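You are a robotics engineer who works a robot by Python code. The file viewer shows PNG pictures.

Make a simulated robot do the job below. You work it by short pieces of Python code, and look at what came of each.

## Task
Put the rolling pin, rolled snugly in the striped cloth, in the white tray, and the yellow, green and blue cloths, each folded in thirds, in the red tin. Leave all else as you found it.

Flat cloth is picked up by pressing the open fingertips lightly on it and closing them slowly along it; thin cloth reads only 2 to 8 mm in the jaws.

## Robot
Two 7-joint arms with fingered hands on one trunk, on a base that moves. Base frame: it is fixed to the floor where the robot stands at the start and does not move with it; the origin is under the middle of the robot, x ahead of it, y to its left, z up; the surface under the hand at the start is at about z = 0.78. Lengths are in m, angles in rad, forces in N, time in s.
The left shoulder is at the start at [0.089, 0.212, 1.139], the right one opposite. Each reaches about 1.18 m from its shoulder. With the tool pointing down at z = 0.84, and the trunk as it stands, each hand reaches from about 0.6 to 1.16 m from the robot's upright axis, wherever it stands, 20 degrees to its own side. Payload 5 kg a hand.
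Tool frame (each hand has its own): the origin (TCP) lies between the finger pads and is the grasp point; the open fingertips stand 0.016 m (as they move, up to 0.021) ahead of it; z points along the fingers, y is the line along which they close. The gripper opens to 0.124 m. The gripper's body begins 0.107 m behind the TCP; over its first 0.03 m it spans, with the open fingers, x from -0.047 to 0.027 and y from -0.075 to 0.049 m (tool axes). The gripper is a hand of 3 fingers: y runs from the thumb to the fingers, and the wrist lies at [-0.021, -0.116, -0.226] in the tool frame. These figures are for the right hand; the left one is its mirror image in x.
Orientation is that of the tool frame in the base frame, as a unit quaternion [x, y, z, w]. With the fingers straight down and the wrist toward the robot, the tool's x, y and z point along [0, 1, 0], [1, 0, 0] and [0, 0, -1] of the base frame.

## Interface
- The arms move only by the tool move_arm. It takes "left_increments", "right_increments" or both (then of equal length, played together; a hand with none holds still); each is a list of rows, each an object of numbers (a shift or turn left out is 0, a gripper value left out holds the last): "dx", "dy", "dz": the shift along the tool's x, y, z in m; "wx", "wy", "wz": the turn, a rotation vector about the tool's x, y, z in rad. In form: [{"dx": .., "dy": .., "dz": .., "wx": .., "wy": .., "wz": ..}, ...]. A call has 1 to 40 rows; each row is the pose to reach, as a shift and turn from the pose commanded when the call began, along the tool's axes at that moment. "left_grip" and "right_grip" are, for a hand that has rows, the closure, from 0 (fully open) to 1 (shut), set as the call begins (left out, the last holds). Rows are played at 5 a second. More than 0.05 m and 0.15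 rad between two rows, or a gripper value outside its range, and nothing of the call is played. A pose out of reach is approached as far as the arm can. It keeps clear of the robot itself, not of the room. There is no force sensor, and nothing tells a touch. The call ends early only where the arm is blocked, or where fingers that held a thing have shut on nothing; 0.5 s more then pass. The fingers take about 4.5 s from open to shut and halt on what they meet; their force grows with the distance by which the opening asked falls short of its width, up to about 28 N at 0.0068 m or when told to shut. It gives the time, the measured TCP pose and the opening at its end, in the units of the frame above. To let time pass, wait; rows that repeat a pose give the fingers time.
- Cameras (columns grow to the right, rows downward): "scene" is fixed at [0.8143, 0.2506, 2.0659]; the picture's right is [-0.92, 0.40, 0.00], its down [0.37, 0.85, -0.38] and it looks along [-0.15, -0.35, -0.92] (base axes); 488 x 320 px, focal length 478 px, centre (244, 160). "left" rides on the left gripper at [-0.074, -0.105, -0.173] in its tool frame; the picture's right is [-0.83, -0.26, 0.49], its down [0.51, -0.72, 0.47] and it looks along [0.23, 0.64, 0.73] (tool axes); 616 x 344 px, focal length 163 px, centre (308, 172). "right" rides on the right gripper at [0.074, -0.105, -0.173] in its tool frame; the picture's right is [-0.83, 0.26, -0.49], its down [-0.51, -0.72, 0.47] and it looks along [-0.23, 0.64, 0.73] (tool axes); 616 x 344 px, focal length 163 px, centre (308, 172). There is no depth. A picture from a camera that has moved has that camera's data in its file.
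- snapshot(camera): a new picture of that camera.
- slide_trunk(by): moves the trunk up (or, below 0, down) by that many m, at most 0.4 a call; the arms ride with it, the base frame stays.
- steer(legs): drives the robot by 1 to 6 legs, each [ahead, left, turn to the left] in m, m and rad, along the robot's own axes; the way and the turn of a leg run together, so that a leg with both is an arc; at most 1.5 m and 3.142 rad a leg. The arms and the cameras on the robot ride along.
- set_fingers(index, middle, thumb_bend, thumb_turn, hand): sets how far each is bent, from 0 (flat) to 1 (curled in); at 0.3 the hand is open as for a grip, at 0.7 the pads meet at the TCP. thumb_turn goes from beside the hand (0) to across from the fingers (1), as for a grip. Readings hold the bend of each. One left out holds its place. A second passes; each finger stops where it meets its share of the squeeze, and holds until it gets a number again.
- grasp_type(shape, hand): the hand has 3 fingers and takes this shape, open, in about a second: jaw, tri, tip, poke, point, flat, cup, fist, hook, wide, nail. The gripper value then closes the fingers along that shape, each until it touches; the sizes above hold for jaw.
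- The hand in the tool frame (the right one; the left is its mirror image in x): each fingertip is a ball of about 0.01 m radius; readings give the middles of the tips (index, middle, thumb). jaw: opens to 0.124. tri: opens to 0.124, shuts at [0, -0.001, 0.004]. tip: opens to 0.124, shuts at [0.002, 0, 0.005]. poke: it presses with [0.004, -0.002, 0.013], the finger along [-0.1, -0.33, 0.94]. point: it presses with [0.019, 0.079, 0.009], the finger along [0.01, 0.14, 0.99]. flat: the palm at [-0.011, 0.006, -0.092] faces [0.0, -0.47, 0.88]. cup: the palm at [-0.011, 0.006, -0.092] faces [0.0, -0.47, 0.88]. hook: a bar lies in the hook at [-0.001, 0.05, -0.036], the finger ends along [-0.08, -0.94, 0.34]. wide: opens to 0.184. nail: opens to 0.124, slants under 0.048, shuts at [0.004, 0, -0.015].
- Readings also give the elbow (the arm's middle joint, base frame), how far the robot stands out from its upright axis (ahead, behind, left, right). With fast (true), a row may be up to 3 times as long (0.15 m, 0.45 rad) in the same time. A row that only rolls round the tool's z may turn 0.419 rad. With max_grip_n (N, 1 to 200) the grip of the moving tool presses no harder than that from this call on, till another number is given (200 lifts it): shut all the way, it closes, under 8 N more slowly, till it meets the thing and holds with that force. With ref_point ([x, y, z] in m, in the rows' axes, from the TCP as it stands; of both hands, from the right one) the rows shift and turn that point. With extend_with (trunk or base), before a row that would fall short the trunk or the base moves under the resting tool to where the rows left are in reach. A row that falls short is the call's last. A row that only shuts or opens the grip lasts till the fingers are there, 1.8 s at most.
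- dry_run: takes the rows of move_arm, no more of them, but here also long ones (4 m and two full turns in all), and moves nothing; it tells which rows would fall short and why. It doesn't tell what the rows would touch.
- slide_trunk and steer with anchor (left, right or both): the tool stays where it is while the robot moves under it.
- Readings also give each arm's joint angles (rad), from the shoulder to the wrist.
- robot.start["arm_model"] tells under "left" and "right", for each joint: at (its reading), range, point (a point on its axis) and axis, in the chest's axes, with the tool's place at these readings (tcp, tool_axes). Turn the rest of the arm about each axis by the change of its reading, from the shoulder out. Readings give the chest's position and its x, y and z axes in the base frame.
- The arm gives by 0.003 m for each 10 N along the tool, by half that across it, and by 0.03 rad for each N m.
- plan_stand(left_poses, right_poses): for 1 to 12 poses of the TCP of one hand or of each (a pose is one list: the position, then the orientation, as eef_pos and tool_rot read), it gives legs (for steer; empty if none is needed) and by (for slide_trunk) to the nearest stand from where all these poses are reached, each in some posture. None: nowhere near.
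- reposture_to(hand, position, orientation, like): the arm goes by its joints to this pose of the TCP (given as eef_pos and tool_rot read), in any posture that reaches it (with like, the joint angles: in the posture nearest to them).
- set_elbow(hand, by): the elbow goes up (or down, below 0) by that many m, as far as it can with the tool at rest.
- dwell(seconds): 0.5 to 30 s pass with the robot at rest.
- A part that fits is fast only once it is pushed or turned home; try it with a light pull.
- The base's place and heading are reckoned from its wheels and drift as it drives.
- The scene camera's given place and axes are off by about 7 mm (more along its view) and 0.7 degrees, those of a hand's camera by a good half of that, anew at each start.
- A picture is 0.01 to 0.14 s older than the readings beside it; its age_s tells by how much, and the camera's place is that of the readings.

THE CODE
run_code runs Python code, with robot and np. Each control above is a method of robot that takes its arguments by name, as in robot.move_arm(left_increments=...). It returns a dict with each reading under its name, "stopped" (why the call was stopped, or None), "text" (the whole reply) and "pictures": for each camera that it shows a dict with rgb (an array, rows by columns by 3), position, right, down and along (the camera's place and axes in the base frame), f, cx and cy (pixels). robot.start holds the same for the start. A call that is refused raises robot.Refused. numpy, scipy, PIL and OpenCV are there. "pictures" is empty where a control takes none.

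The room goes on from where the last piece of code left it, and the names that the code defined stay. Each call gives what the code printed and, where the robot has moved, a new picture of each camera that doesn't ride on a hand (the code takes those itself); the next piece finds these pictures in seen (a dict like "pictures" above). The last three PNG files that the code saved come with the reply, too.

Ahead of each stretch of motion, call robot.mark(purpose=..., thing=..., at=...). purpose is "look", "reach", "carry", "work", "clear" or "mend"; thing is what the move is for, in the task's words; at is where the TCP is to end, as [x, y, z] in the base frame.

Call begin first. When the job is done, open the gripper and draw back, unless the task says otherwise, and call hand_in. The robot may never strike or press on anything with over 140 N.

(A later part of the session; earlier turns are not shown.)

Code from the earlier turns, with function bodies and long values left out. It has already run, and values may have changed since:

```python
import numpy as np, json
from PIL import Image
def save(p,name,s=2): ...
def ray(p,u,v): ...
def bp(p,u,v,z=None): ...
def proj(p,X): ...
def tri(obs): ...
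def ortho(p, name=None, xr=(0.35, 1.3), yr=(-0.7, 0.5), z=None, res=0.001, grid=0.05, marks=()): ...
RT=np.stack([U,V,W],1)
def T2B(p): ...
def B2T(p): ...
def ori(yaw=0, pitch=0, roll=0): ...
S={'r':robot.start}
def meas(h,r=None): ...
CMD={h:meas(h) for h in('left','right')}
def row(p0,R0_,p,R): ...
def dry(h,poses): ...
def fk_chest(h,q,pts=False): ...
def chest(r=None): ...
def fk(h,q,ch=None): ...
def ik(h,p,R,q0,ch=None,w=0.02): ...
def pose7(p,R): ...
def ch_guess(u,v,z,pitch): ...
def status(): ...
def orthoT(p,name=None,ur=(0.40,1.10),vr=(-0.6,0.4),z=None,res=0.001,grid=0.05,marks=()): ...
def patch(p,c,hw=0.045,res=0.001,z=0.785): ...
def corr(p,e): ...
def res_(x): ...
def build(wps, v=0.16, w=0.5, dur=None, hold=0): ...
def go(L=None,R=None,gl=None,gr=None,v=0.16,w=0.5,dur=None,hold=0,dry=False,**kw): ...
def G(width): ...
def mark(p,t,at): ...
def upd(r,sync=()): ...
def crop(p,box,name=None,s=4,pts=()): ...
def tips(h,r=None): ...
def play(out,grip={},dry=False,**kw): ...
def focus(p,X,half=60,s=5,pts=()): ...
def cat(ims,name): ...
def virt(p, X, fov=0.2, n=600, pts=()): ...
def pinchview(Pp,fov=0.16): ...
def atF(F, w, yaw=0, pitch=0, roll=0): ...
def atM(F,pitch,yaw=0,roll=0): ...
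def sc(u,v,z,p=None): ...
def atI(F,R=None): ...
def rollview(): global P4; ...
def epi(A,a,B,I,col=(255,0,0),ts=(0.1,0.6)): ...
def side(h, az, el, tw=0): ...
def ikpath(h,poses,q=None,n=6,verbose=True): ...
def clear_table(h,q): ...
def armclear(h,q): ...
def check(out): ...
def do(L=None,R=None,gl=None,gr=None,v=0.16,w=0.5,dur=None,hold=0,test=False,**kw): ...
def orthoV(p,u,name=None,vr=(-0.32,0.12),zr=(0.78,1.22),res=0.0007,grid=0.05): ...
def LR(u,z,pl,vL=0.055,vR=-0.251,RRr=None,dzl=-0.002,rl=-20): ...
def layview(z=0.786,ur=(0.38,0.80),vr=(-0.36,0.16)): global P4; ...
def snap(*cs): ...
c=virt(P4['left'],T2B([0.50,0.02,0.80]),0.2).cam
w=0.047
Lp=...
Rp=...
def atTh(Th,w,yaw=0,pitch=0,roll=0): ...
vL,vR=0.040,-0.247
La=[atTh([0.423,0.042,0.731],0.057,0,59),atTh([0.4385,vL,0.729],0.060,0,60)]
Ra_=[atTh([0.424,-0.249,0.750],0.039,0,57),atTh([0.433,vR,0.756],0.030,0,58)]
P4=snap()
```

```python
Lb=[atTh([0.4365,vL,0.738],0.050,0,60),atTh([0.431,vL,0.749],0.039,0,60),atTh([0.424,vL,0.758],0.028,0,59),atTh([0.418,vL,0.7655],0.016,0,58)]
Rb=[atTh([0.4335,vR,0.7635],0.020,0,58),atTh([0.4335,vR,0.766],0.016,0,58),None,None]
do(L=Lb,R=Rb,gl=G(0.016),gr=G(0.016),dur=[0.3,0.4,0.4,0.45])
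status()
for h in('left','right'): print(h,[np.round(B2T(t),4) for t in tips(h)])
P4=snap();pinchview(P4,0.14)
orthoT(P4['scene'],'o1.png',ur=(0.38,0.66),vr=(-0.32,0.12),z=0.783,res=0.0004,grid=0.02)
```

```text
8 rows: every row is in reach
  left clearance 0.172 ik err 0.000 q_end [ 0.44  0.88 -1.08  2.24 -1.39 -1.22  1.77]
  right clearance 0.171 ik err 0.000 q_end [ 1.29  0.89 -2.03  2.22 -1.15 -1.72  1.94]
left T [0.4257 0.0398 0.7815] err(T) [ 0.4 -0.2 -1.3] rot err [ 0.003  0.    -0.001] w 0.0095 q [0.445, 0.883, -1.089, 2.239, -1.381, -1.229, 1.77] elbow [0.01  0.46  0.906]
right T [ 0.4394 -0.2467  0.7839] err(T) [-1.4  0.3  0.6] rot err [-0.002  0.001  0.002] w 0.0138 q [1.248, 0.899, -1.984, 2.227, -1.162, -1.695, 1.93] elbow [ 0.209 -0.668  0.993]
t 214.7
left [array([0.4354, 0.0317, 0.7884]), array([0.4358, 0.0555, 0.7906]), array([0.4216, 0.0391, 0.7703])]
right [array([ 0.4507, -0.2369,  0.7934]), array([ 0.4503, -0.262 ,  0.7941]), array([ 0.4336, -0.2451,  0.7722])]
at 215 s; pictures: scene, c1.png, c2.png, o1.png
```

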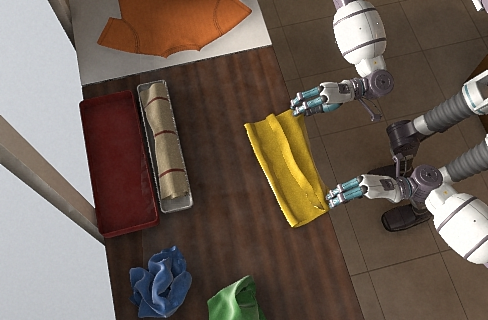

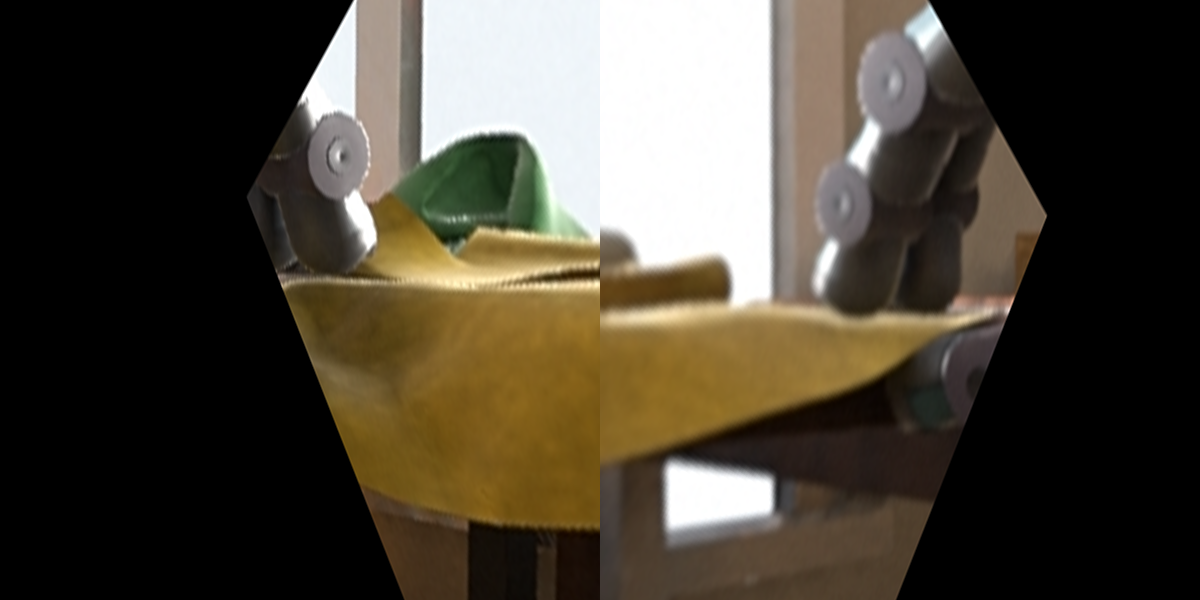

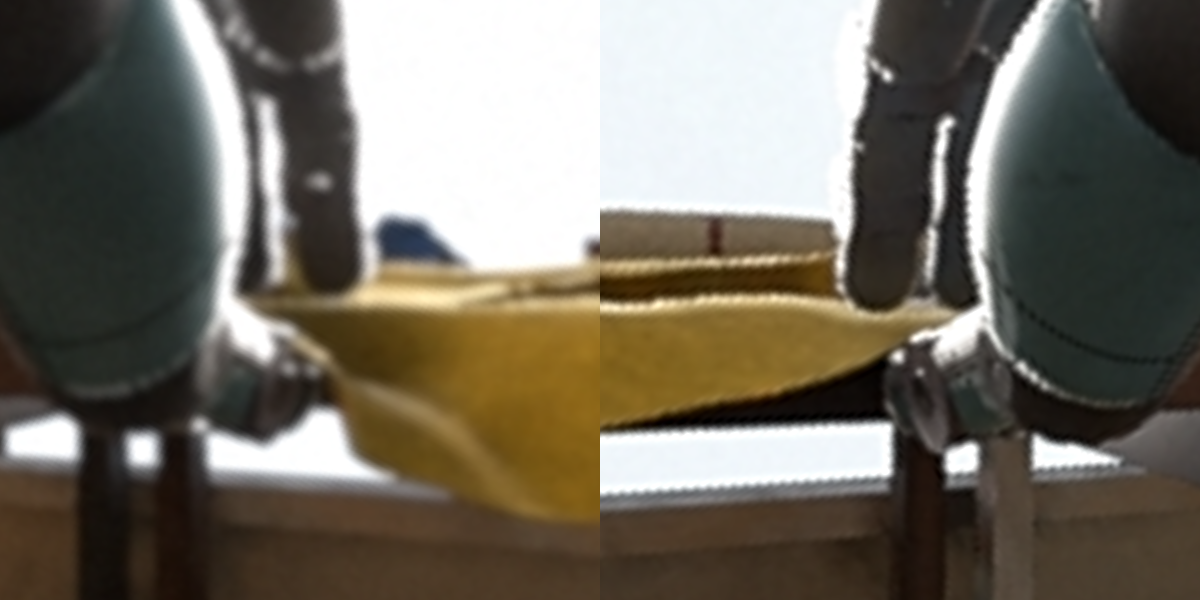

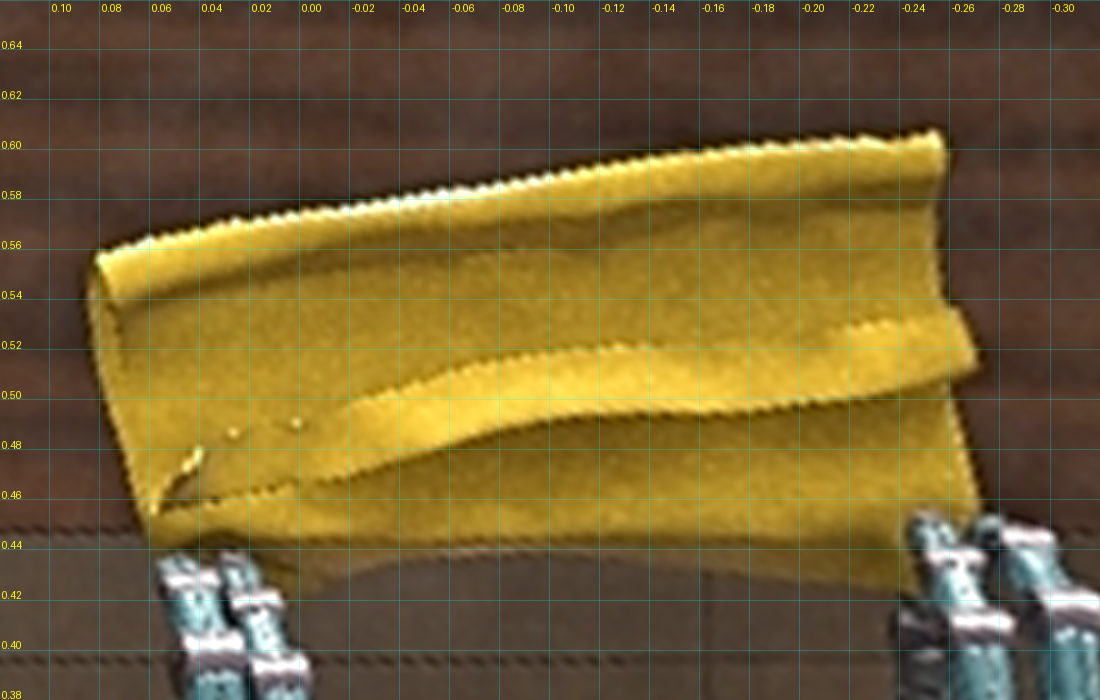

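```python
cat([virt(P4['left'],meas('left')[0],0.10),virt(P4['scene'],meas('left')[0],0.16)],'c1.png')
Image.fromarray(P4['left']['rgb']).resize((1540,860),Image.BICUBIC).save('l.png')
Image.fromarray(P4['right']['rgb']).resize((1540,860),Image.BICUBIC).save('r.png')
print(S['r']['text'][-1500:])
```

```text
clock: 214.7
left_eef_pos: [0.4268, -0.025, 0.7815]
left_tool_rot: [0.664, 0.571, 0.315, 0.367]
left_grip_width: 0.0095
left_shape: jaw
left_bend: [0.7, 0.69, 0.67, 1.0]
left_fingertips: [[-0.0082, 0.011, 0.0046], [0.0156, 0.0131, 0.0038], [-0.0007, -0.0117, 0.0025]]
left_joint angles: [0.445, 0.883, -1.089, 2.239, -1.381, -1.229, 1.77]
left_elbow: [0.079, 0.4529, 0.906]
right_eef_pos: [0.397, -0.3103, 0.7839]
right_tool_rot: [0.664, 0.569, 0.317, 0.368]
right_grip_width: 0.0138
right_shape: jaw
right_bend: [0.68, 0.68, 0.66, 1.0]
right_fingertips: [[0.0098, 0.014, 0.0046], [-0.0153, 0.0145, 0.0039], [0.0015, -0.013, 0.0013]]
right_joint angles: [1.248, 0.899, -1.984, 2.227, -1.162, -1.695, 1.93]
right_elbow: [0.1058, -0.692, 0.993]
left joints allow a turn about the tool's z of: [4.538, -2.443]
right joints allow a turn about the tool's z of: [2.793, -4.538]
trunk travel left (down, up): [-0.43, 0.134]
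robot x, y, heading: [-0.0871, -0.0886, -0.159]
stands out: [0.54, 0.26, 0.65, 0.65]
chest position: [-0.0333, -0.0972, 1.2446]
chest axes: [[0.8758, -0.1413, -0.4615], [0.1593, 0.9872, 0.0], [0.4556, -0.0735, 0.8871]]
at 215 s; pictures: c1.png, l.png, r.png
```

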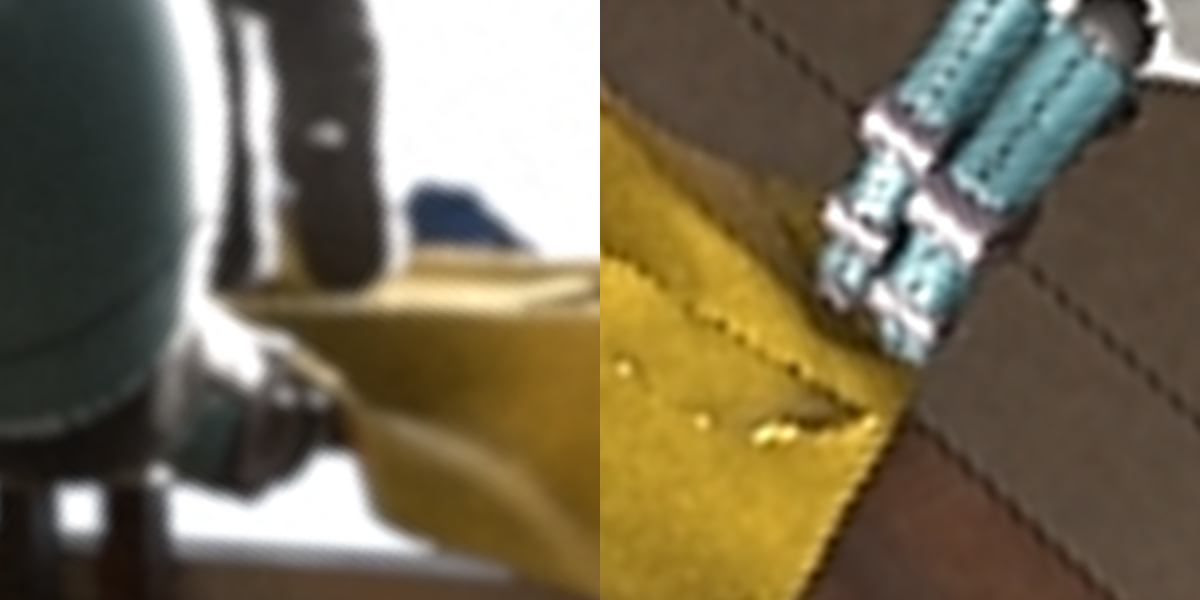

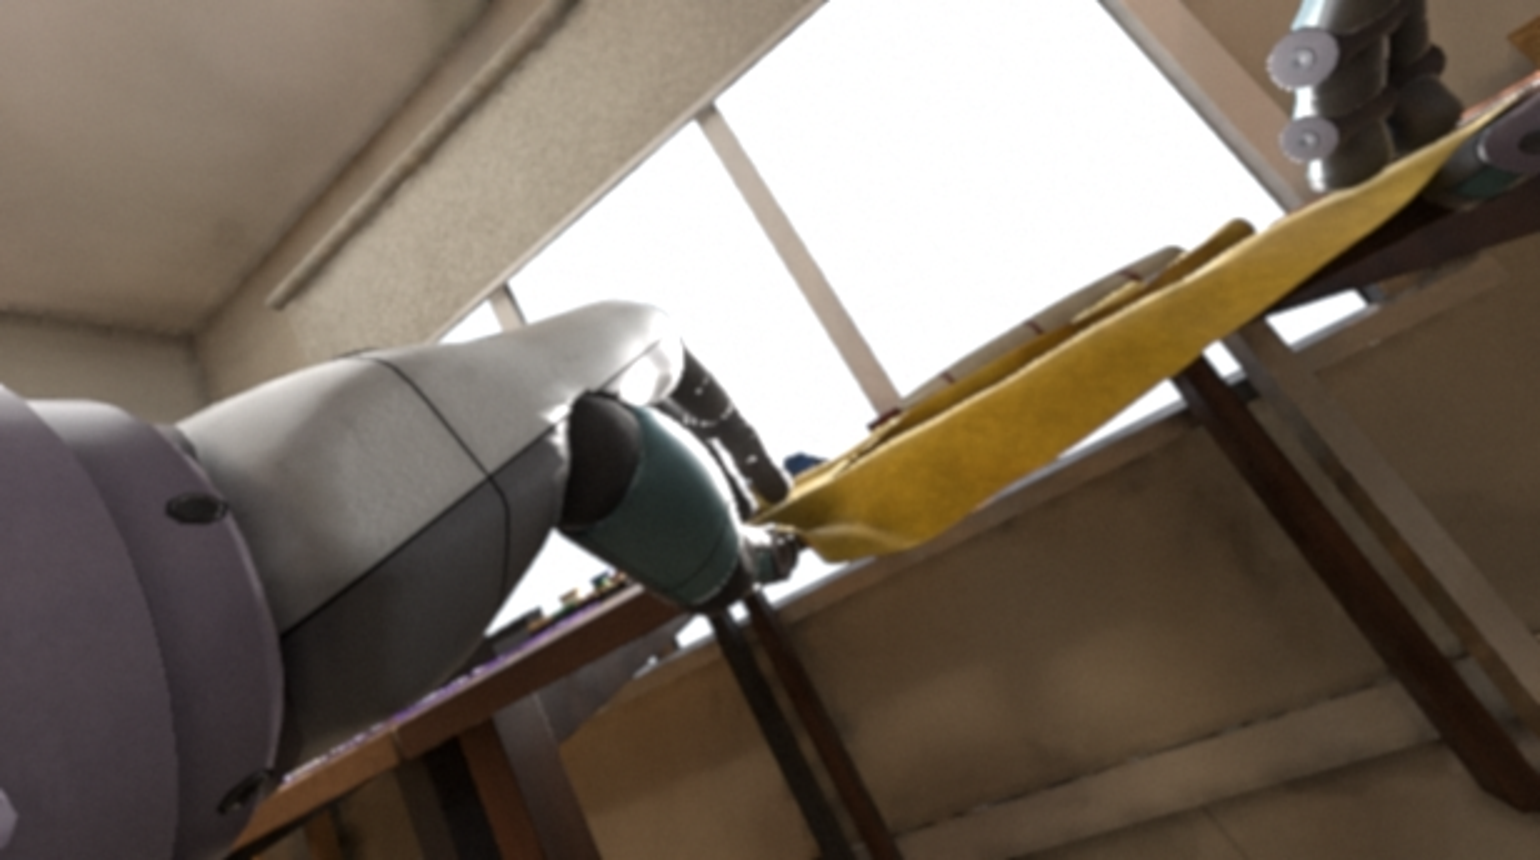

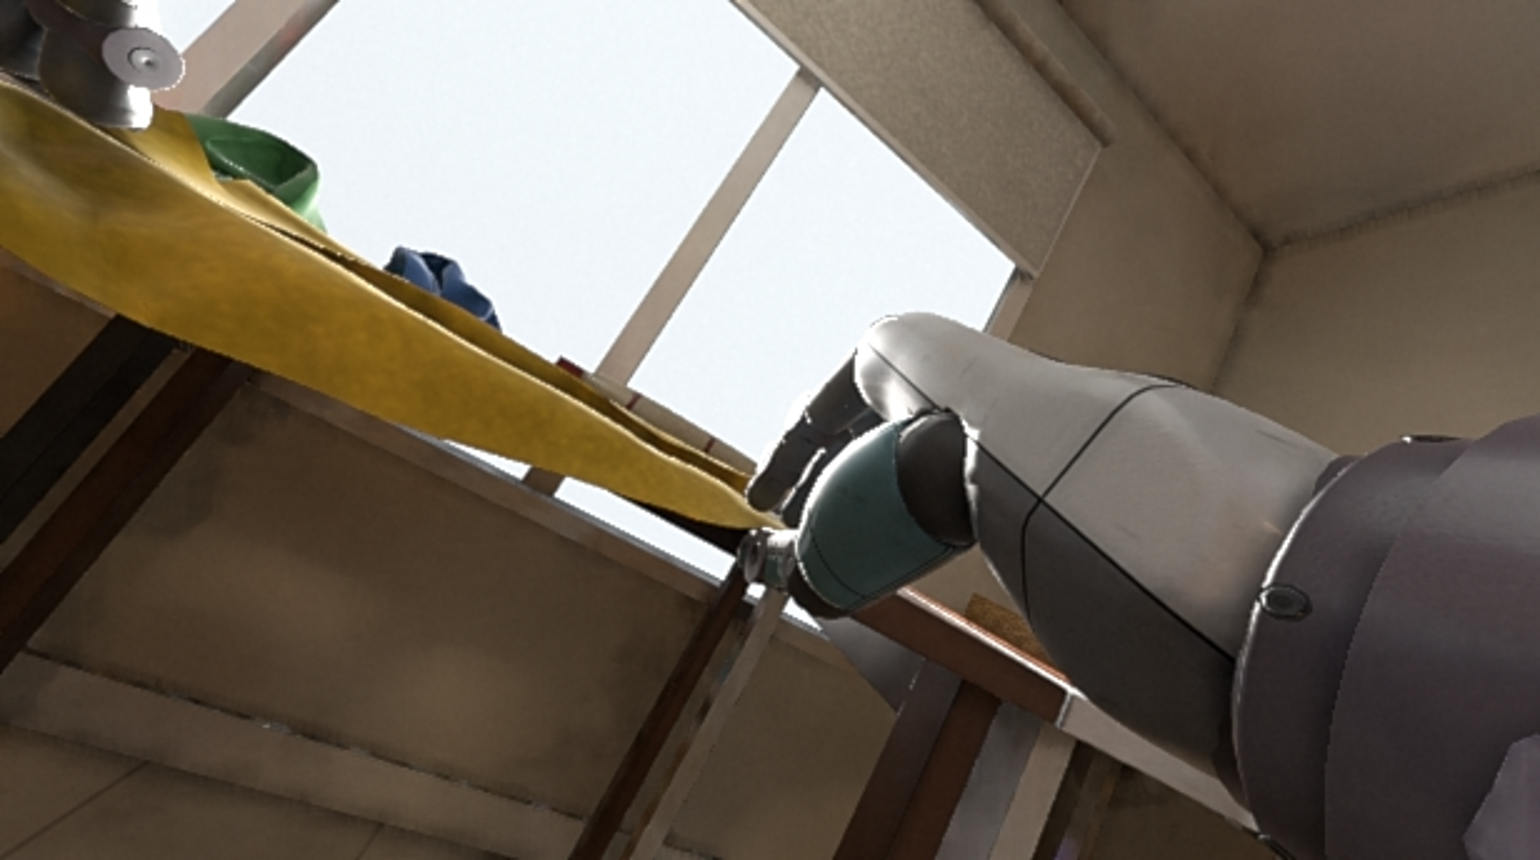

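```python
pL=B2T(CMD['left'][0]);pR=B2T(CMD['right'][0])
mark('mend','yellow cloth',[0.50,0.045,1.13])
do(L=[(pL+[-0.002,-0.004,0.000],None)],R=[(pR+[-0.003,0.001,0.003],None)],gl=1,gr=1,dur=[0.4],hold=3,max_grip_n=25)
status()
Lp=[([0.445,0.040,0.83],ori(0,50)),([0.49,0.044,0.92],ori(0,38)),([0.51,0.045,1.03],ori(-3,28)),([0.50,0.045,1.125],ori(-6,22))]
Rp=[([0.458,-0.245,0.84],ori(0,50)),([0.50,-0.245,0.94],ori(0,38)),([0.515,-0.245,1.055],ori(3,28)),([0.50,-0.245,1.15],ori(6,22))]
do(L=Lp,R=Rp,dur=[0.6,0.7,0.7,0.8])
status()
P4=snap()
c=T2B([0.50,-0.10,1.0])
cat([virt(P4['left'],c,0.5),virt(P4['right'],c,0.5)],'c1.png')
cat([virt(P4['scene'],c,0.5),virt(P4['left'],meas('left')[0],0.16)],'c2.png')
```

```text
5 rows: every row is in reach
  left clearance 0.201 ik err 0.000 q_end [ 0.44  0.88 -1.09  2.24 -1.39 -1.23  1.76]
  right clearance 0.178 ik err 0.000 q_end [ 1.25  0.9  -1.98  2.23 -1.16 -1.69  1.92]
left T [0.4241 0.036  0.782 ] err(T) [ 0.9 -0.  -0.8] rot err [ 0.003  0.    -0.001] w 0.0 q [0.443, 0.874, -1.093, 2.239, -1.386, -1.229, 1.761] elbow [0.009 0.457 0.903]
right T [ 0.437  -0.2465  0.7872] err(T) [-0.7 -0.5  0.9] rot err [-0.001 -0.001  0.002] w 0.0 q [1.246, 0.901, -1.984, 2.236, -1.168, -1.698, 1.922] elbow [ 0.209 -0.669  0.993]
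t 217.0
14 rows: left hand would fall short: row 6, 7, 8, 9, 10, 11, 12, 13, 14 (row 6: joint 4 at its end (1 is at the shoulder); short by 0.02 m and 0.035 rad; the last pose is in reach with the trunk moved by 0.1 m; with extend_with the robot looks for a place from which the rows are in reach)
right hand would fall short: row 6, 7, 8, 9, 10, 11, 12, 13, 14 (row 6: joint 4 at its end (1 is at the shoulder); short by 0.027 m and 0.052 rad; the last pose is in reach with the trunk moved by 0.1 m; with extend_with the robot looks for a place from which the rows are in reach)
left fingertips at the last pose, as now bent (base frame): [[0.508, -0.042, 1.12], [0.51, -0.017, 1.12], [0.496, -0.029, 1.115]]
right fingertips at the last pose, as now bent (base frame): [[0.47, -0.31, 1.148], [0.467, -0.334, 1.149], [0.452, -0.318, 1.143]]
  left clearance 0.189 ik err 0.049 q_end [ 1.76  1.   -0.98  2.46  0.9  -1.61  1.17]
  right clearance 0.181 ik err 0.046 q_end [ 1.66  0.89 -0.8   2.46  0.88 -1.74  1.09]
Traceback (most recent call last):
  File "code100", line 7, in <module>
    do(L=Lp,R=Rp,dur=[0.6,0.7,0.7,0.8])
    ~~^^^^^^^^^^^^^^^^^^^^^^^^^^^^^^^^^
  File "code73", line 23, in do
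    if 'every row' not in t or not ok: raise RuntimeError('not played')
                                       ^^^^^^^^^^^^^^^^^^^^^^^^^^^^^^^^
RuntimeError: not played
at 217 s; pictures: scene
```

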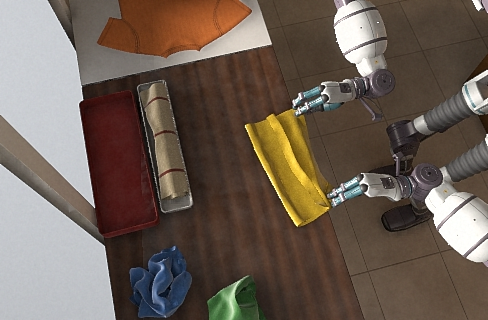

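```python
Lp=[([0.450,0.040,0.83],ori(0,50)),([0.515,0.044,0.91],ori(0,35)),([0.55,0.045,1.02],ori(-3,18)),([0.545,0.045,1.125],ori(-6,5))]
Rp=[([0.462,-0.245,0.84],ori(0,50)),([0.522,-0.245,0.93],ori(0,35)),([0.553,-0.245,1.045],ori(3,18)),([0.545,-0.245,1.15],ori(6,5))]
mark('mend','yellow cloth',Lp[-1][0])
do(L=Lp,R=Rp,dur=[0.6,0.7,0.7,0.8])
status()
P4=snap()
c=T2B([0.545,-0.10,1.0])
cat([virt(P4['left'],c,0.5),virt(P4['right'],c,0.5)],'c1.png')
cat([virt(P4['scene'],c,0.5),virt(P4['left'],meas('left')[0],0.16)],'c2.png')
```

```text
14 rows: right hand would fall short: row 8 (row 8: joint 4 at its end (1 is at the shoulder); short by 0.036 m and 0.087 rad; another posture of the arm reaches the last pose; with extend_with the robot looks for a place from which the rows are in reach)
left fingertips at the last pose, as now bent (base frame): [[0.551, -0.049, 1.118], [0.553, -0.023, 1.119], [0.539, -0.035, 1.117]]
right fingertips at the last pose, as now bent (base frame): [[0.512, -0.316, 1.144], [0.509, -0.34, 1.145], [0.497, -0.324, 1.146]]
  left clearance 0.186 ik err 0.020 q_end [ 1.52  0.78 -0.66  2.34  0.91 -1.87  0.97]
  right clearance 0.180 ik err 0.021 q_end [ 1.99  0.95 -1.15  2.32  1.1  -1.6   1.16]
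Traceback (most recent call last):
  File "code101", line 4, in <module>
    do(L=Lp,R=Rp,dur=[0.6,0.7,0.7,0.8])
    ~~^^^^^^^^^^^^^^^^^^^^^^^^^^^^^^^^^
  File "code73", line 23, in do
    if 'every row' not in t or not ok: raise RuntimeError('not played')
                                       ^^^^^^^^^^^^^^^^^^^^^^^^^^^^^^^^
RuntimeError: not played
at 218 s; pictures: scene
```

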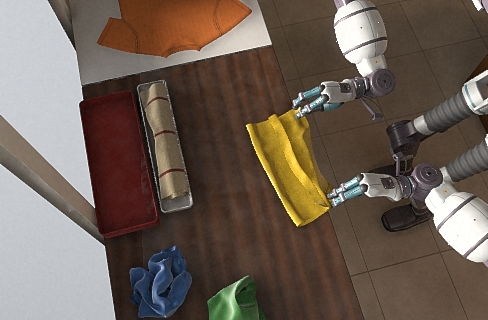

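```python
Lp=[([0.455,0.040,0.83],ori(0,50)),([0.53,0.044,0.905],ori(0,34)),([0.585,0.045,1.01],ori(-3,17)),([0.575,0.045,1.125],ori(-6,5))]
Rp=[([0.467,-0.245,0.84],ori(0,50)),([0.537,-0.245,0.925],ori(0,34)),([0.588,-0.245,1.035],ori(3,17)),([0.575,-0.245,1.15],ori(6,5))]
mark('mend','yellow cloth',Lp[-1][0])
do(L=Lp,R=Rp,dur=[0.6,0.7,0.8,0.8])
status()
P4=snap()
c=T2B([0.575,-0.10,1.0])
cat([virt(P4['left'],c,0.5),virt(P4['right'],c,0.5)],'c1.png')
cat([virt(P4['scene'],c,0.5),virt(P4['left'],meas('left')[0],0.16)],'c2.png')
```

```text
15 rows: every row is in reach
  left clearance 0.181 ik err 0.002 q_end [ 1.51  0.74 -0.65  2.27  0.86 -1.86  0.91]
  right clearance 0.176 ik err 0.004 q_end [ 2.12  0.96 -1.33  2.25  1.12 -1.49  1.16]
left T [0.5773 0.0451 1.1233] err(T) [ 2.3  0.1 -1.7] rot err [ 0.002 -0.    -0.004] w 0.0 q [1.553, 0.784, -0.712, 2.264, 0.892, -1.81, 0.942] elbow [0.33  0.429 1.091]
right T [ 0.5748 -0.2449  1.1501] err(T) [-0.2  0.1  0.1] rot err [-0.     0.002 -0.   ] w 0.0 q [2.142, 0.963, -1.353, 2.246, 1.122, -1.475, 1.166] elbow [ 0.296 -0.688  1.271]
t 221.6
at 222 s; pictures: scene, c1.png, c2.png
```

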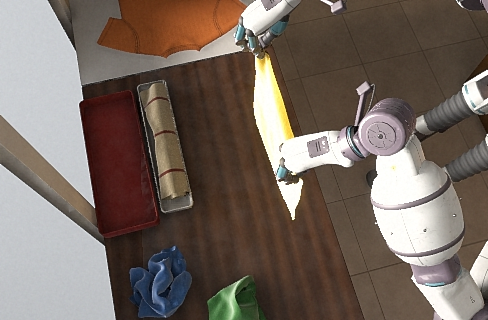

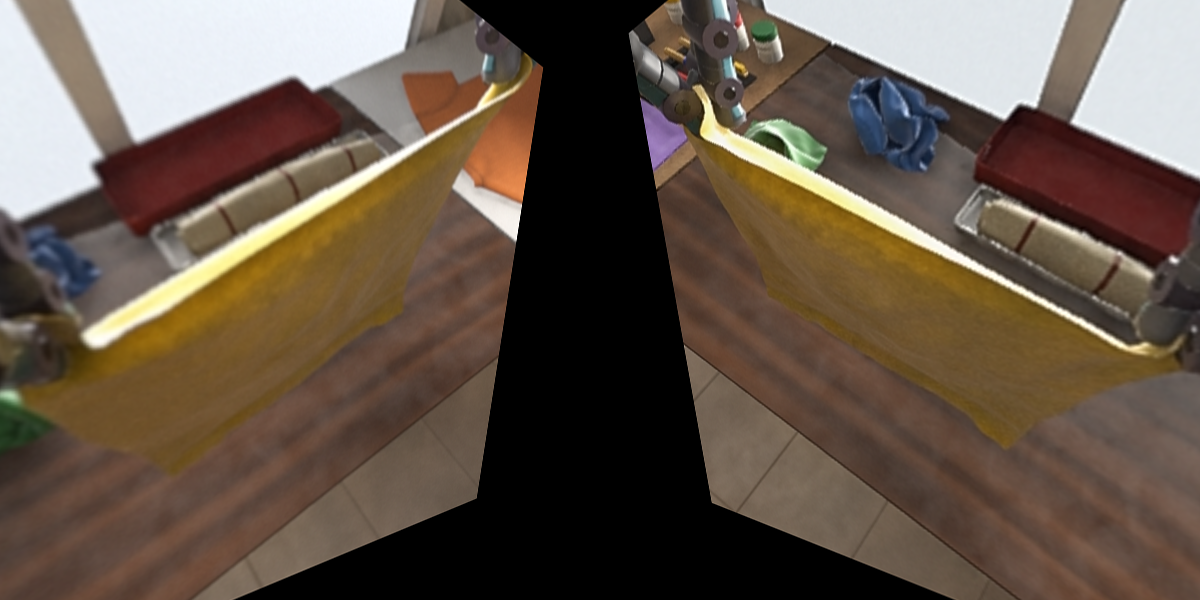

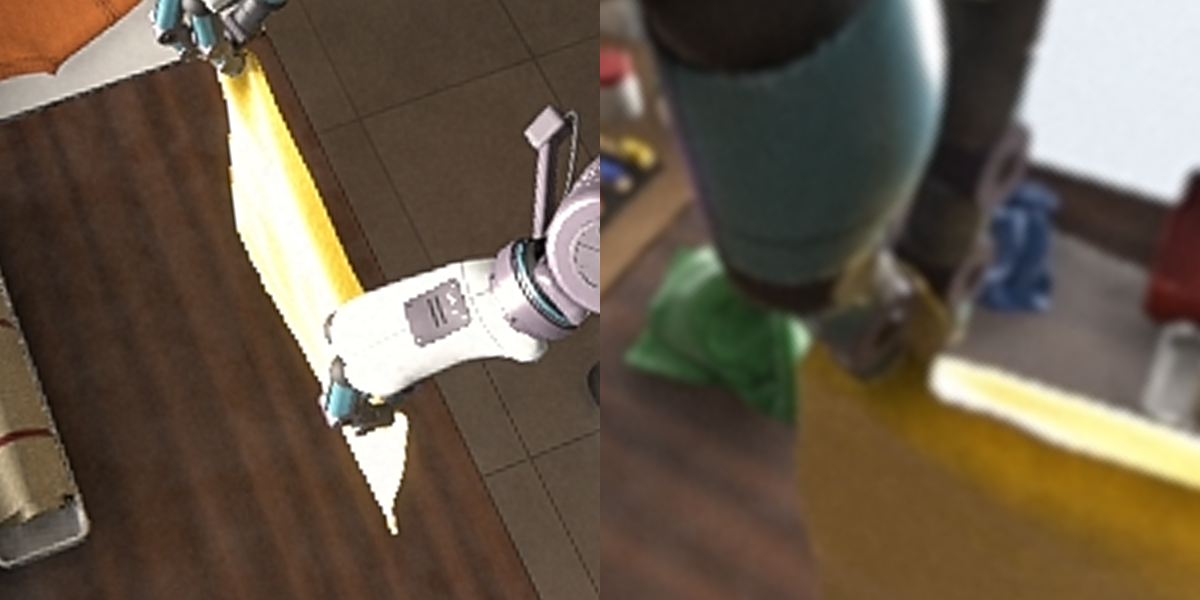

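```python
c=T2B([0.575,-0.10,0.84])
A=virt(P4['left'],c,0.42,n=700);B=virt(P4['right'],c,0.42,n=700)
def gam(I,g=0.6):
    a=np.array(I)/255.;return Image.fromarray((255*a**g).astype(np.uint8))
cat([gam(A),gam(B)],'c1.png')
pinchview(P4,0.14)
cat([gam(A,0.8),gam(B,0.8)],'c3.png')
```

```text
at 222 s; pictures: c1.png, c2.png, c3.png
```

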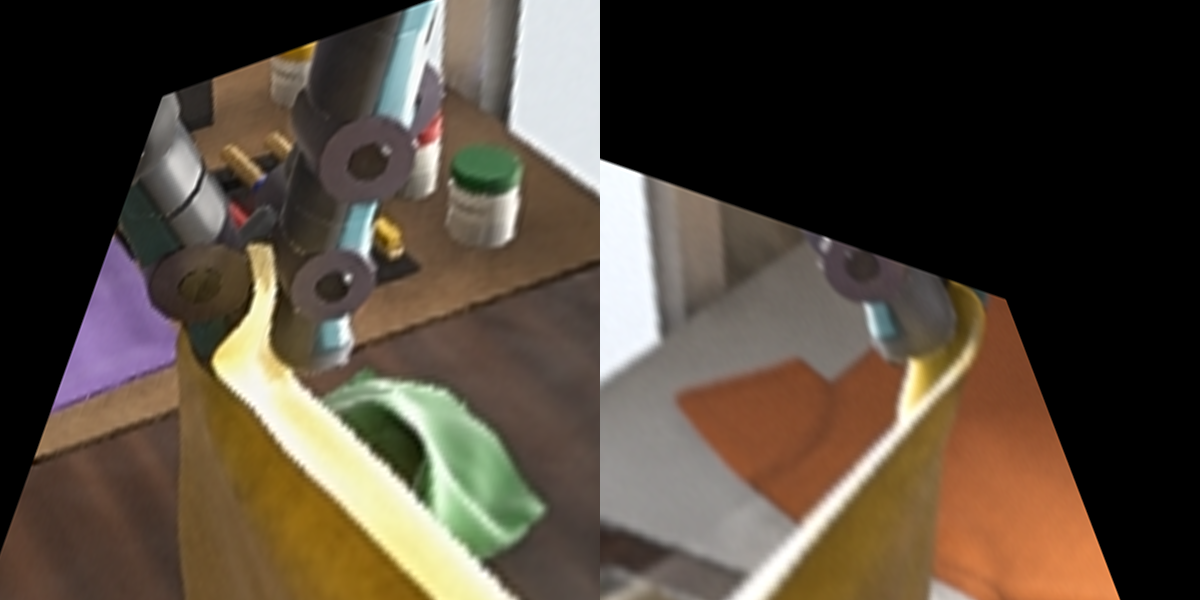

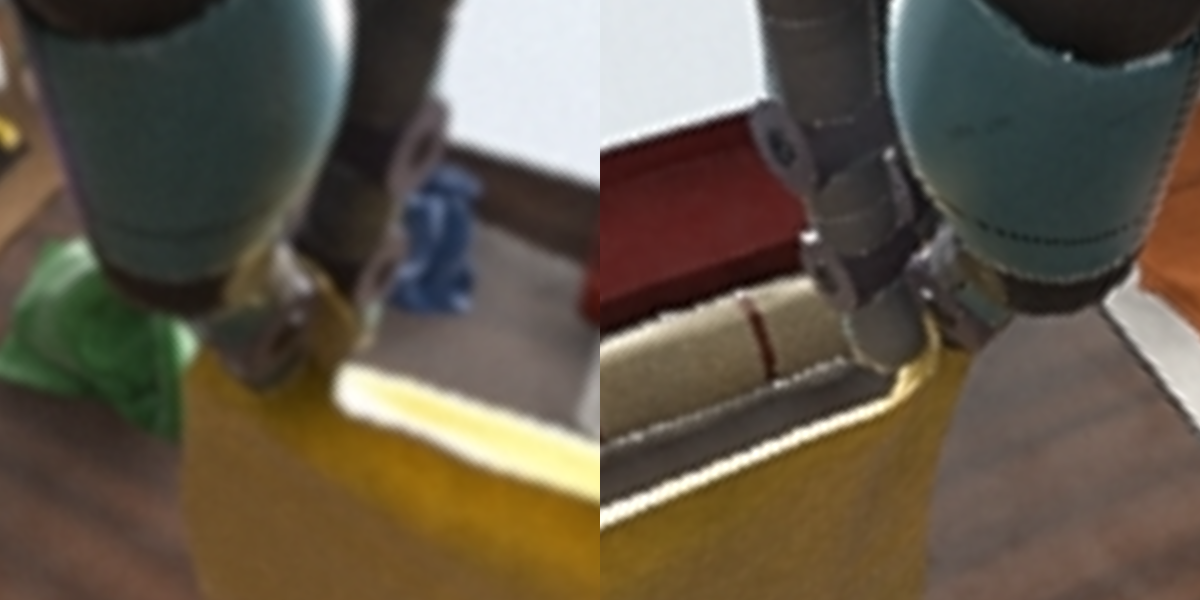

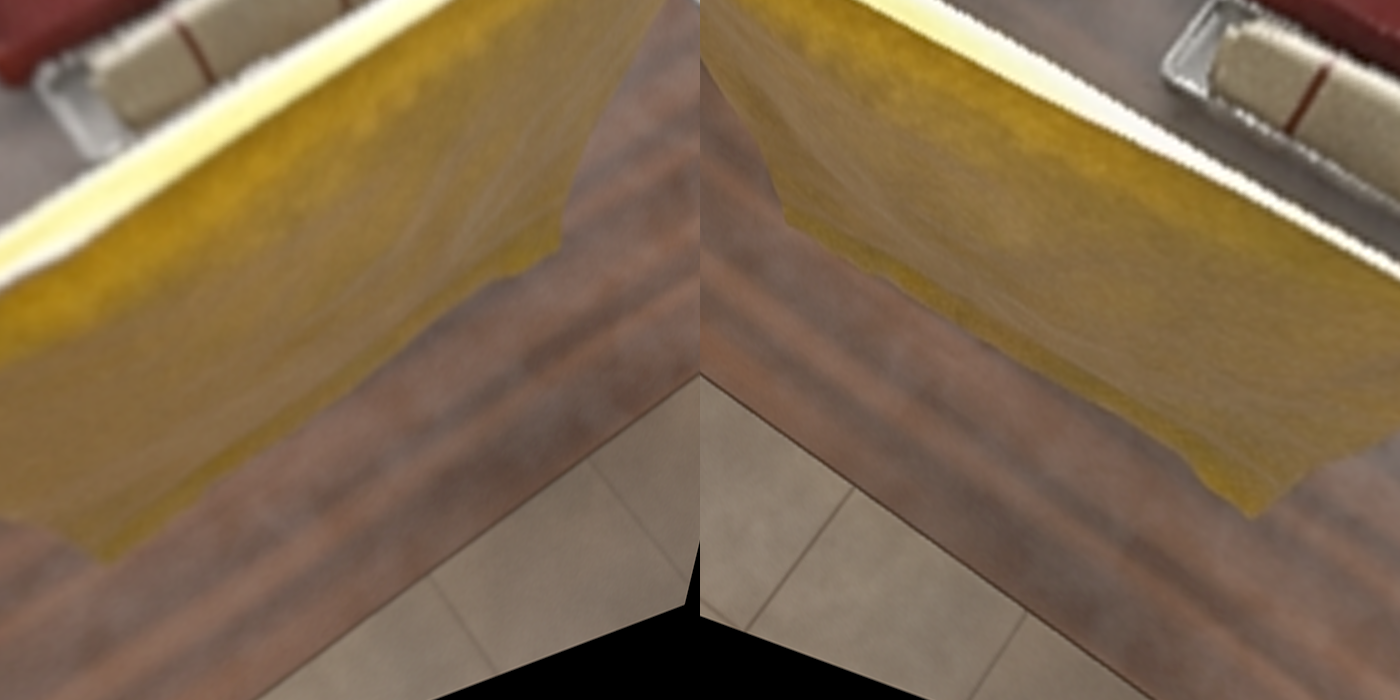

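```python
for nm,pa,pb in [('BL',(106,566),(86,222)),('BR',(560,247),(553,518))]:
    X,e=tri([(A.cam,*pa),(B.cam,*pb)]);print(nm,np.round(B2T(X),4),np.round(e,4))
Sc=virt(P4['scene'],T2B([0.575,-0.10,1.0]),0.5).cam
X,e=tri([(A.cam,106,566),(B.cam,86,222),(Sc,394,534)]);print('BL3',np.round(B2T(X),4),np.round(e,4))
# vertical ortho of the hanging cloth from both cams
cat([virt(P4['left'],T2B([0.98,-0.22,0.82]),0.6,n=700),virt(P4['right'],T2B([0.98,-0.22,0.82]),0.6,n=700)],'c1.png')
orthoT(P4['scene'],'o1.png',ur=(0.76,1.20),vr=(-0.52,0.06),z=0.822,res=0.0005,grid=0.05)
```

```text
BL [0.5479 0.0793 0.8507] [0.0001 0.0001]
BR [ 0.5582 -0.2516  0.8318] [0.0018 0.0018]
BL3 [0.5514 0.079  0.8471] [0.0029 0.0037 0.0065]
(p, u, name=None, vr=(-0.32, 0.12), zr=(0.78, 1.22), res=0.0007, grid=0.05)
at 222 s; pictures: c1.png, o1.png
```

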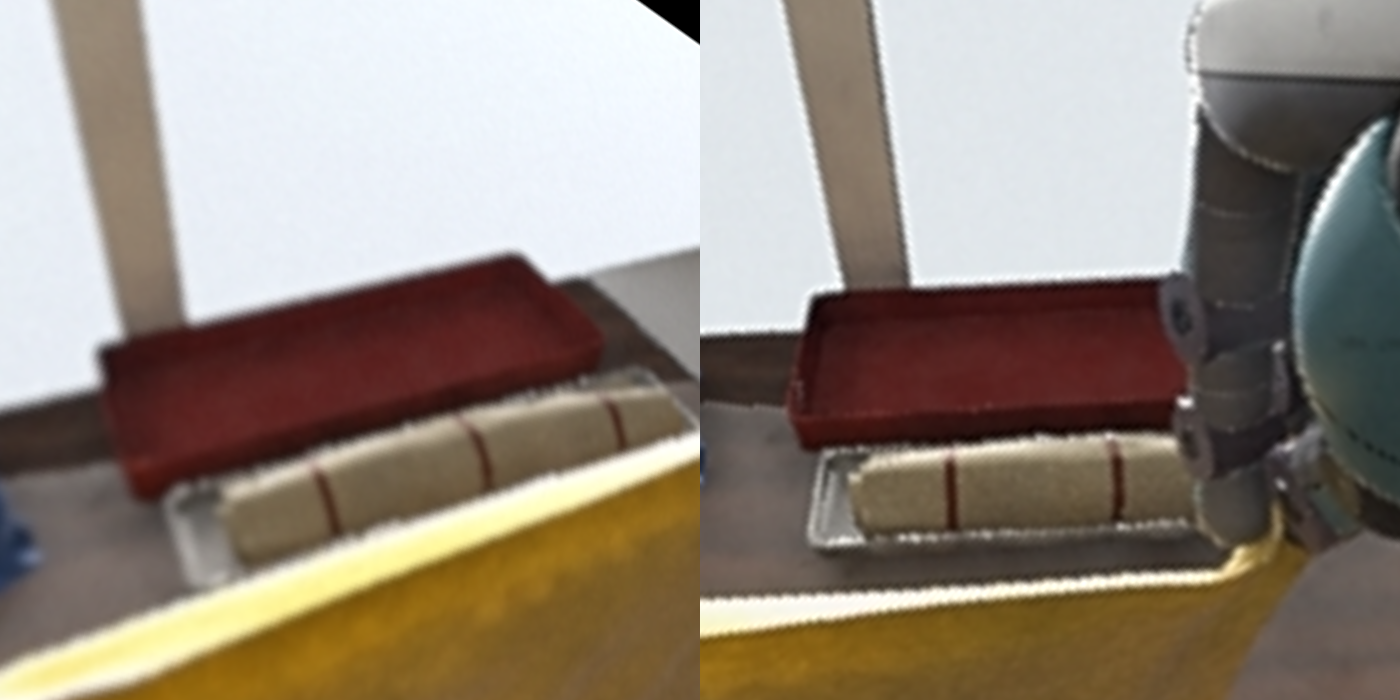

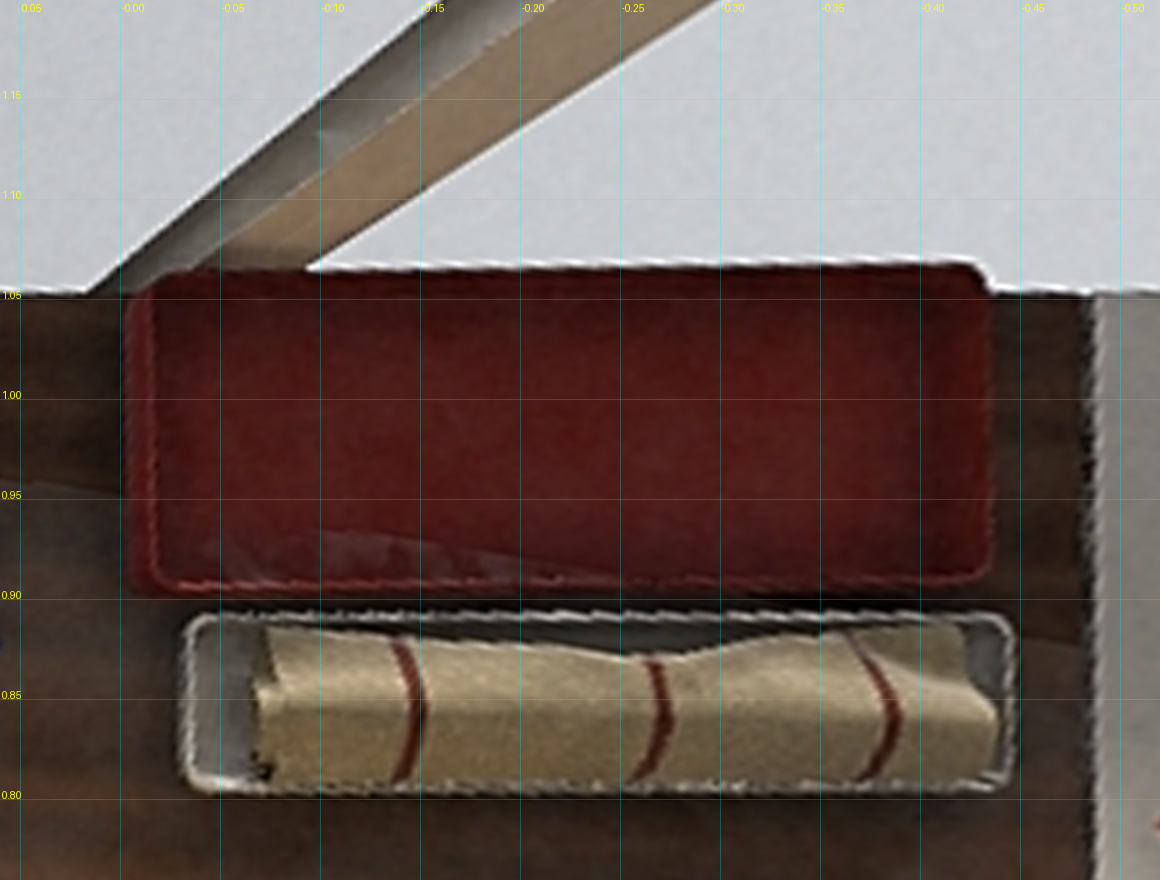

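```python
Lc=virt(P4['left'],T2B([0.98,-0.22,0.82]),0.6,n=700).cam;Rc=virt(P4['right'],T2B([0.98,-0.22,0.82]),0.6,n=700).cam
def hray(p,u,v):
    o,d=ray(p,u,v);return B2T(o)[:2],(RT.T@d)[:2]/np.linalg.norm((RT.T@d)[:2])
def inter(rs):
    A_=np.zeros((2,2));b=np.zeros(2)
    for o,d in rs:
        M=np.eye(2)-np.outer(d,d);A_+=M;b+=M@o
    return np.linalg.solve(A_,b)
so=B2T(P4['scene']['position'])[:2]
def sray(u,v): d=np.array([u,v])-so;return so,d/np.linalg.norm(d)
# right front edge of the bar
rs=[hray(Lc,163,150),hray(Rc,195,150),sray(1.13,-0.19)]
print('right edge',inter(rs),inter(rs[:2]),inter([rs[0],rs[2]]),inter(rs[1:]))
rs=[hray(Lc,85,150),hray(Rc,115,150),sray(1.13,-0.125)]
print('left edge',inter(rs),inter(rs[:2]),inter([rs[0],rs[2]]),inter(rs[1:]))
print(so,B2T(P4['left']['position']),B2T(P4['right']['position']))
```

```text
right edge [ 1.0714438  -0.09994342] [ 1.06598255 -0.10001358] [ 1.07238002 -0.10092012] [ 1.07130651 -0.09926048]
left edge [ 1.06618745 -0.03969929] [ 1.04281721 -0.04222527] [ 1.07043842 -0.0435901 ] [ 1.06540403 -0.03670899]
[0.76721667 0.3708592 ] [ 0.45222622 -0.01304285  1.28490663] [ 0.44863399 -0.18734018  1.31452088]
at 222 s; pictures: none, as the robot has not moved
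```

```python
vL,vR=0.040,-0.247
path=[(0.535,1.122,-4),(0.527,1.095,-6),(0.565,1.055,-3),(0.65,0.977,3),(0.738,0.895,10)]
Lp=[([u,vL,z-0.044],ori(-4,p)) for u,z,p in path];Rp=[([u,vR,z],ori(4,p)) for u,z,p in path]
mark('work','yellow cloth',Rp[-1][0])
do(L=Lp,R=Rp,dur=[0.7,0.5,0.6,0.9,1.0])
status()
layview(0.786,(0.44,0.84),(-0.34,0.14))
```

```text
19 rows: every row is in reach
  left clearance 0.152 ik err 0.000 q_end [ 1.27  0.7  -0.93  1.84  0.42 -1.22  0.88]
  right clearance 0.239 ik err 0.000 q_end [ 1.8   0.82 -1.55  1.87  0.6  -1.07  1.22]
left T [0.7387 0.0389 0.8485] err(T) [ 0.7 -1.1 -2.5] rot err [ 0.009 -0.004 -0.   ] w 0.0 q [1.328, 0.726, -1.007, 1.836, 0.45, -1.199, 0.927] elbow [0.301 0.403 0.999]
right T [ 0.7372 -0.2462  0.8939] err(T) [-0.8  0.8 -1.1] rot err [ 0.003  0.003 -0.005] w 0.0 q [1.808, 0.822, -1.557, 1.868, 0.607, -1.068, 1.215] elbow [ 0.338 -0.641  1.151]
t 226.9
at 227 s; pictures: scene, o1.png, o2.png, o3.png
```

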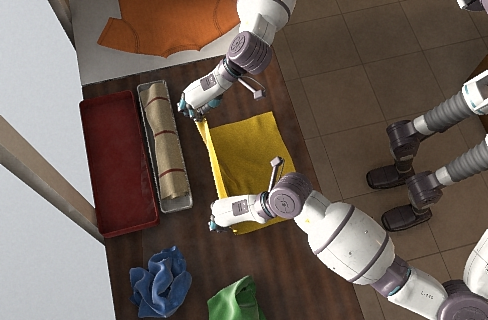

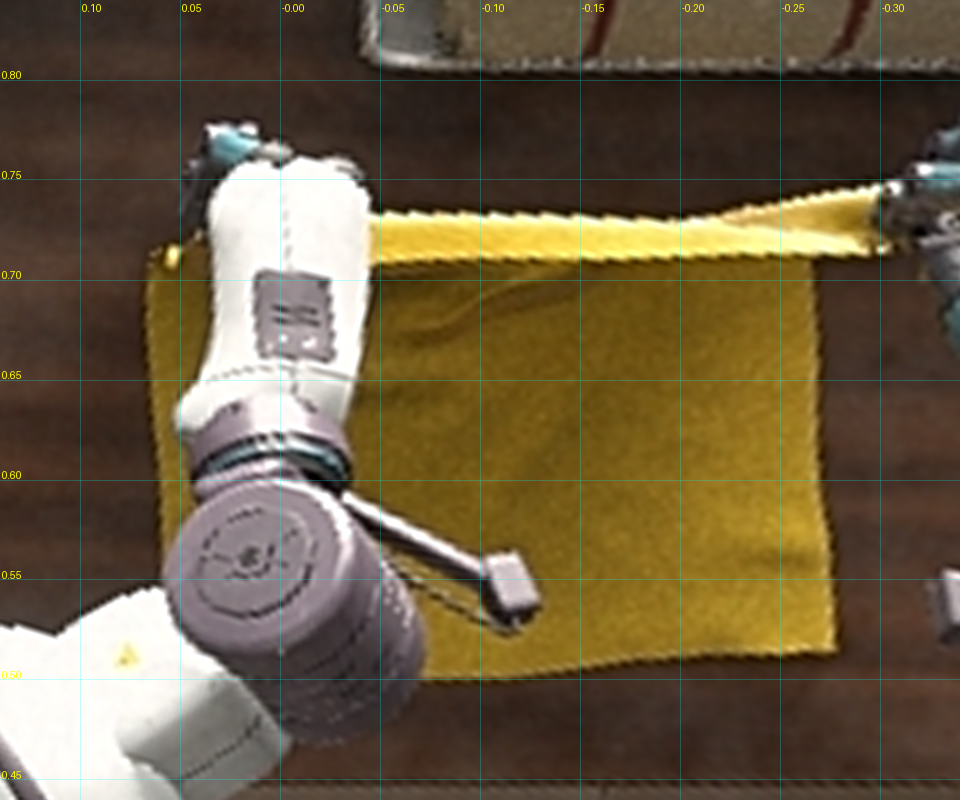

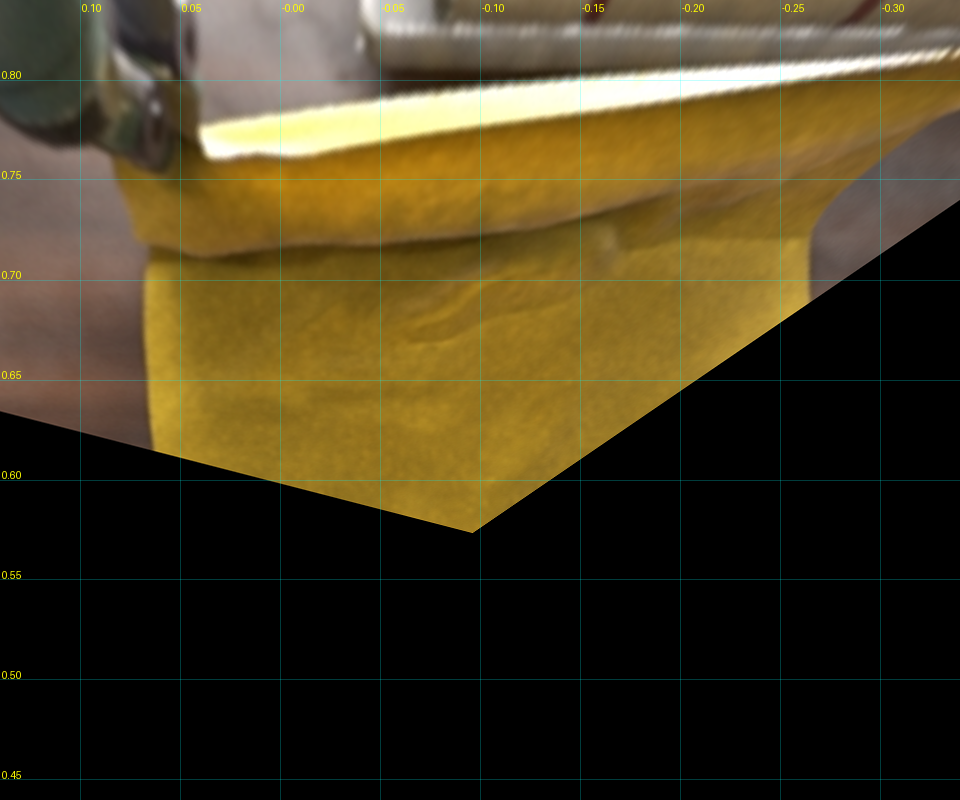

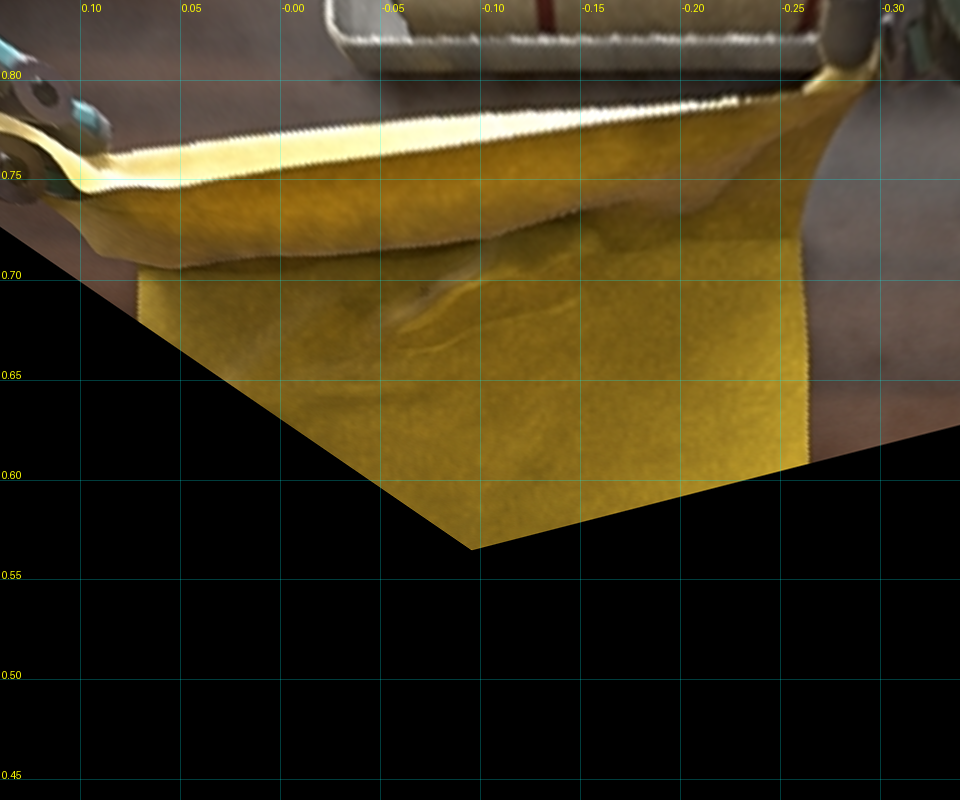

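```python
Lp=[([0.705,vL+0.002,0.850],ori(-2,21)),([0.668,vL+0.002,0.827],ori(0,34))]
Rp=[([0.712,vR+0.002,0.870],ori(3,21)),([0.672,vR+0.001,0.830],ori(3,34))]
mark('work','yellow cloth',Rp[-1][0])
do(L=Lp,R=Rp,dur=[0.6,0.7])
status()
layview(0.79,(0.44,0.84),(-0.34,0.14))
```

```text
7 rows: every row is in reach
  left clearance 0.091 ik err 0.000 q_end [ 1.01  0.8  -0.99  2.08 -0.29 -1.11  1.3 ]
  right clearance 0.101 ik err 0.000 q_end [ 1.5   0.9  -1.57  2.06 -0.25 -1.11  1.65]
left T [0.6691 0.0422 0.825 ] err(T) [ 1.1  0.2 -2. ] rot err [0.009 0.001 0.002] w 0.0 q [1.016, 0.801, -0.998, 2.07, -0.276, -1.103, 1.3] elbow [0.202 0.431 0.94 ]
right T [ 0.6712 -0.2455  0.8291] err(T) [-0.8  0.5 -0.9] rot err [0.004 0.003 0.003] w 0.0 q [1.497, 0.902, -1.578, 2.063, -0.25, -1.115, 1.658] elbow [ 0.271 -0.669  1.064]
t 229.5
at 230 s; pictures: scene, o1.png, o2.png, o3.png
```

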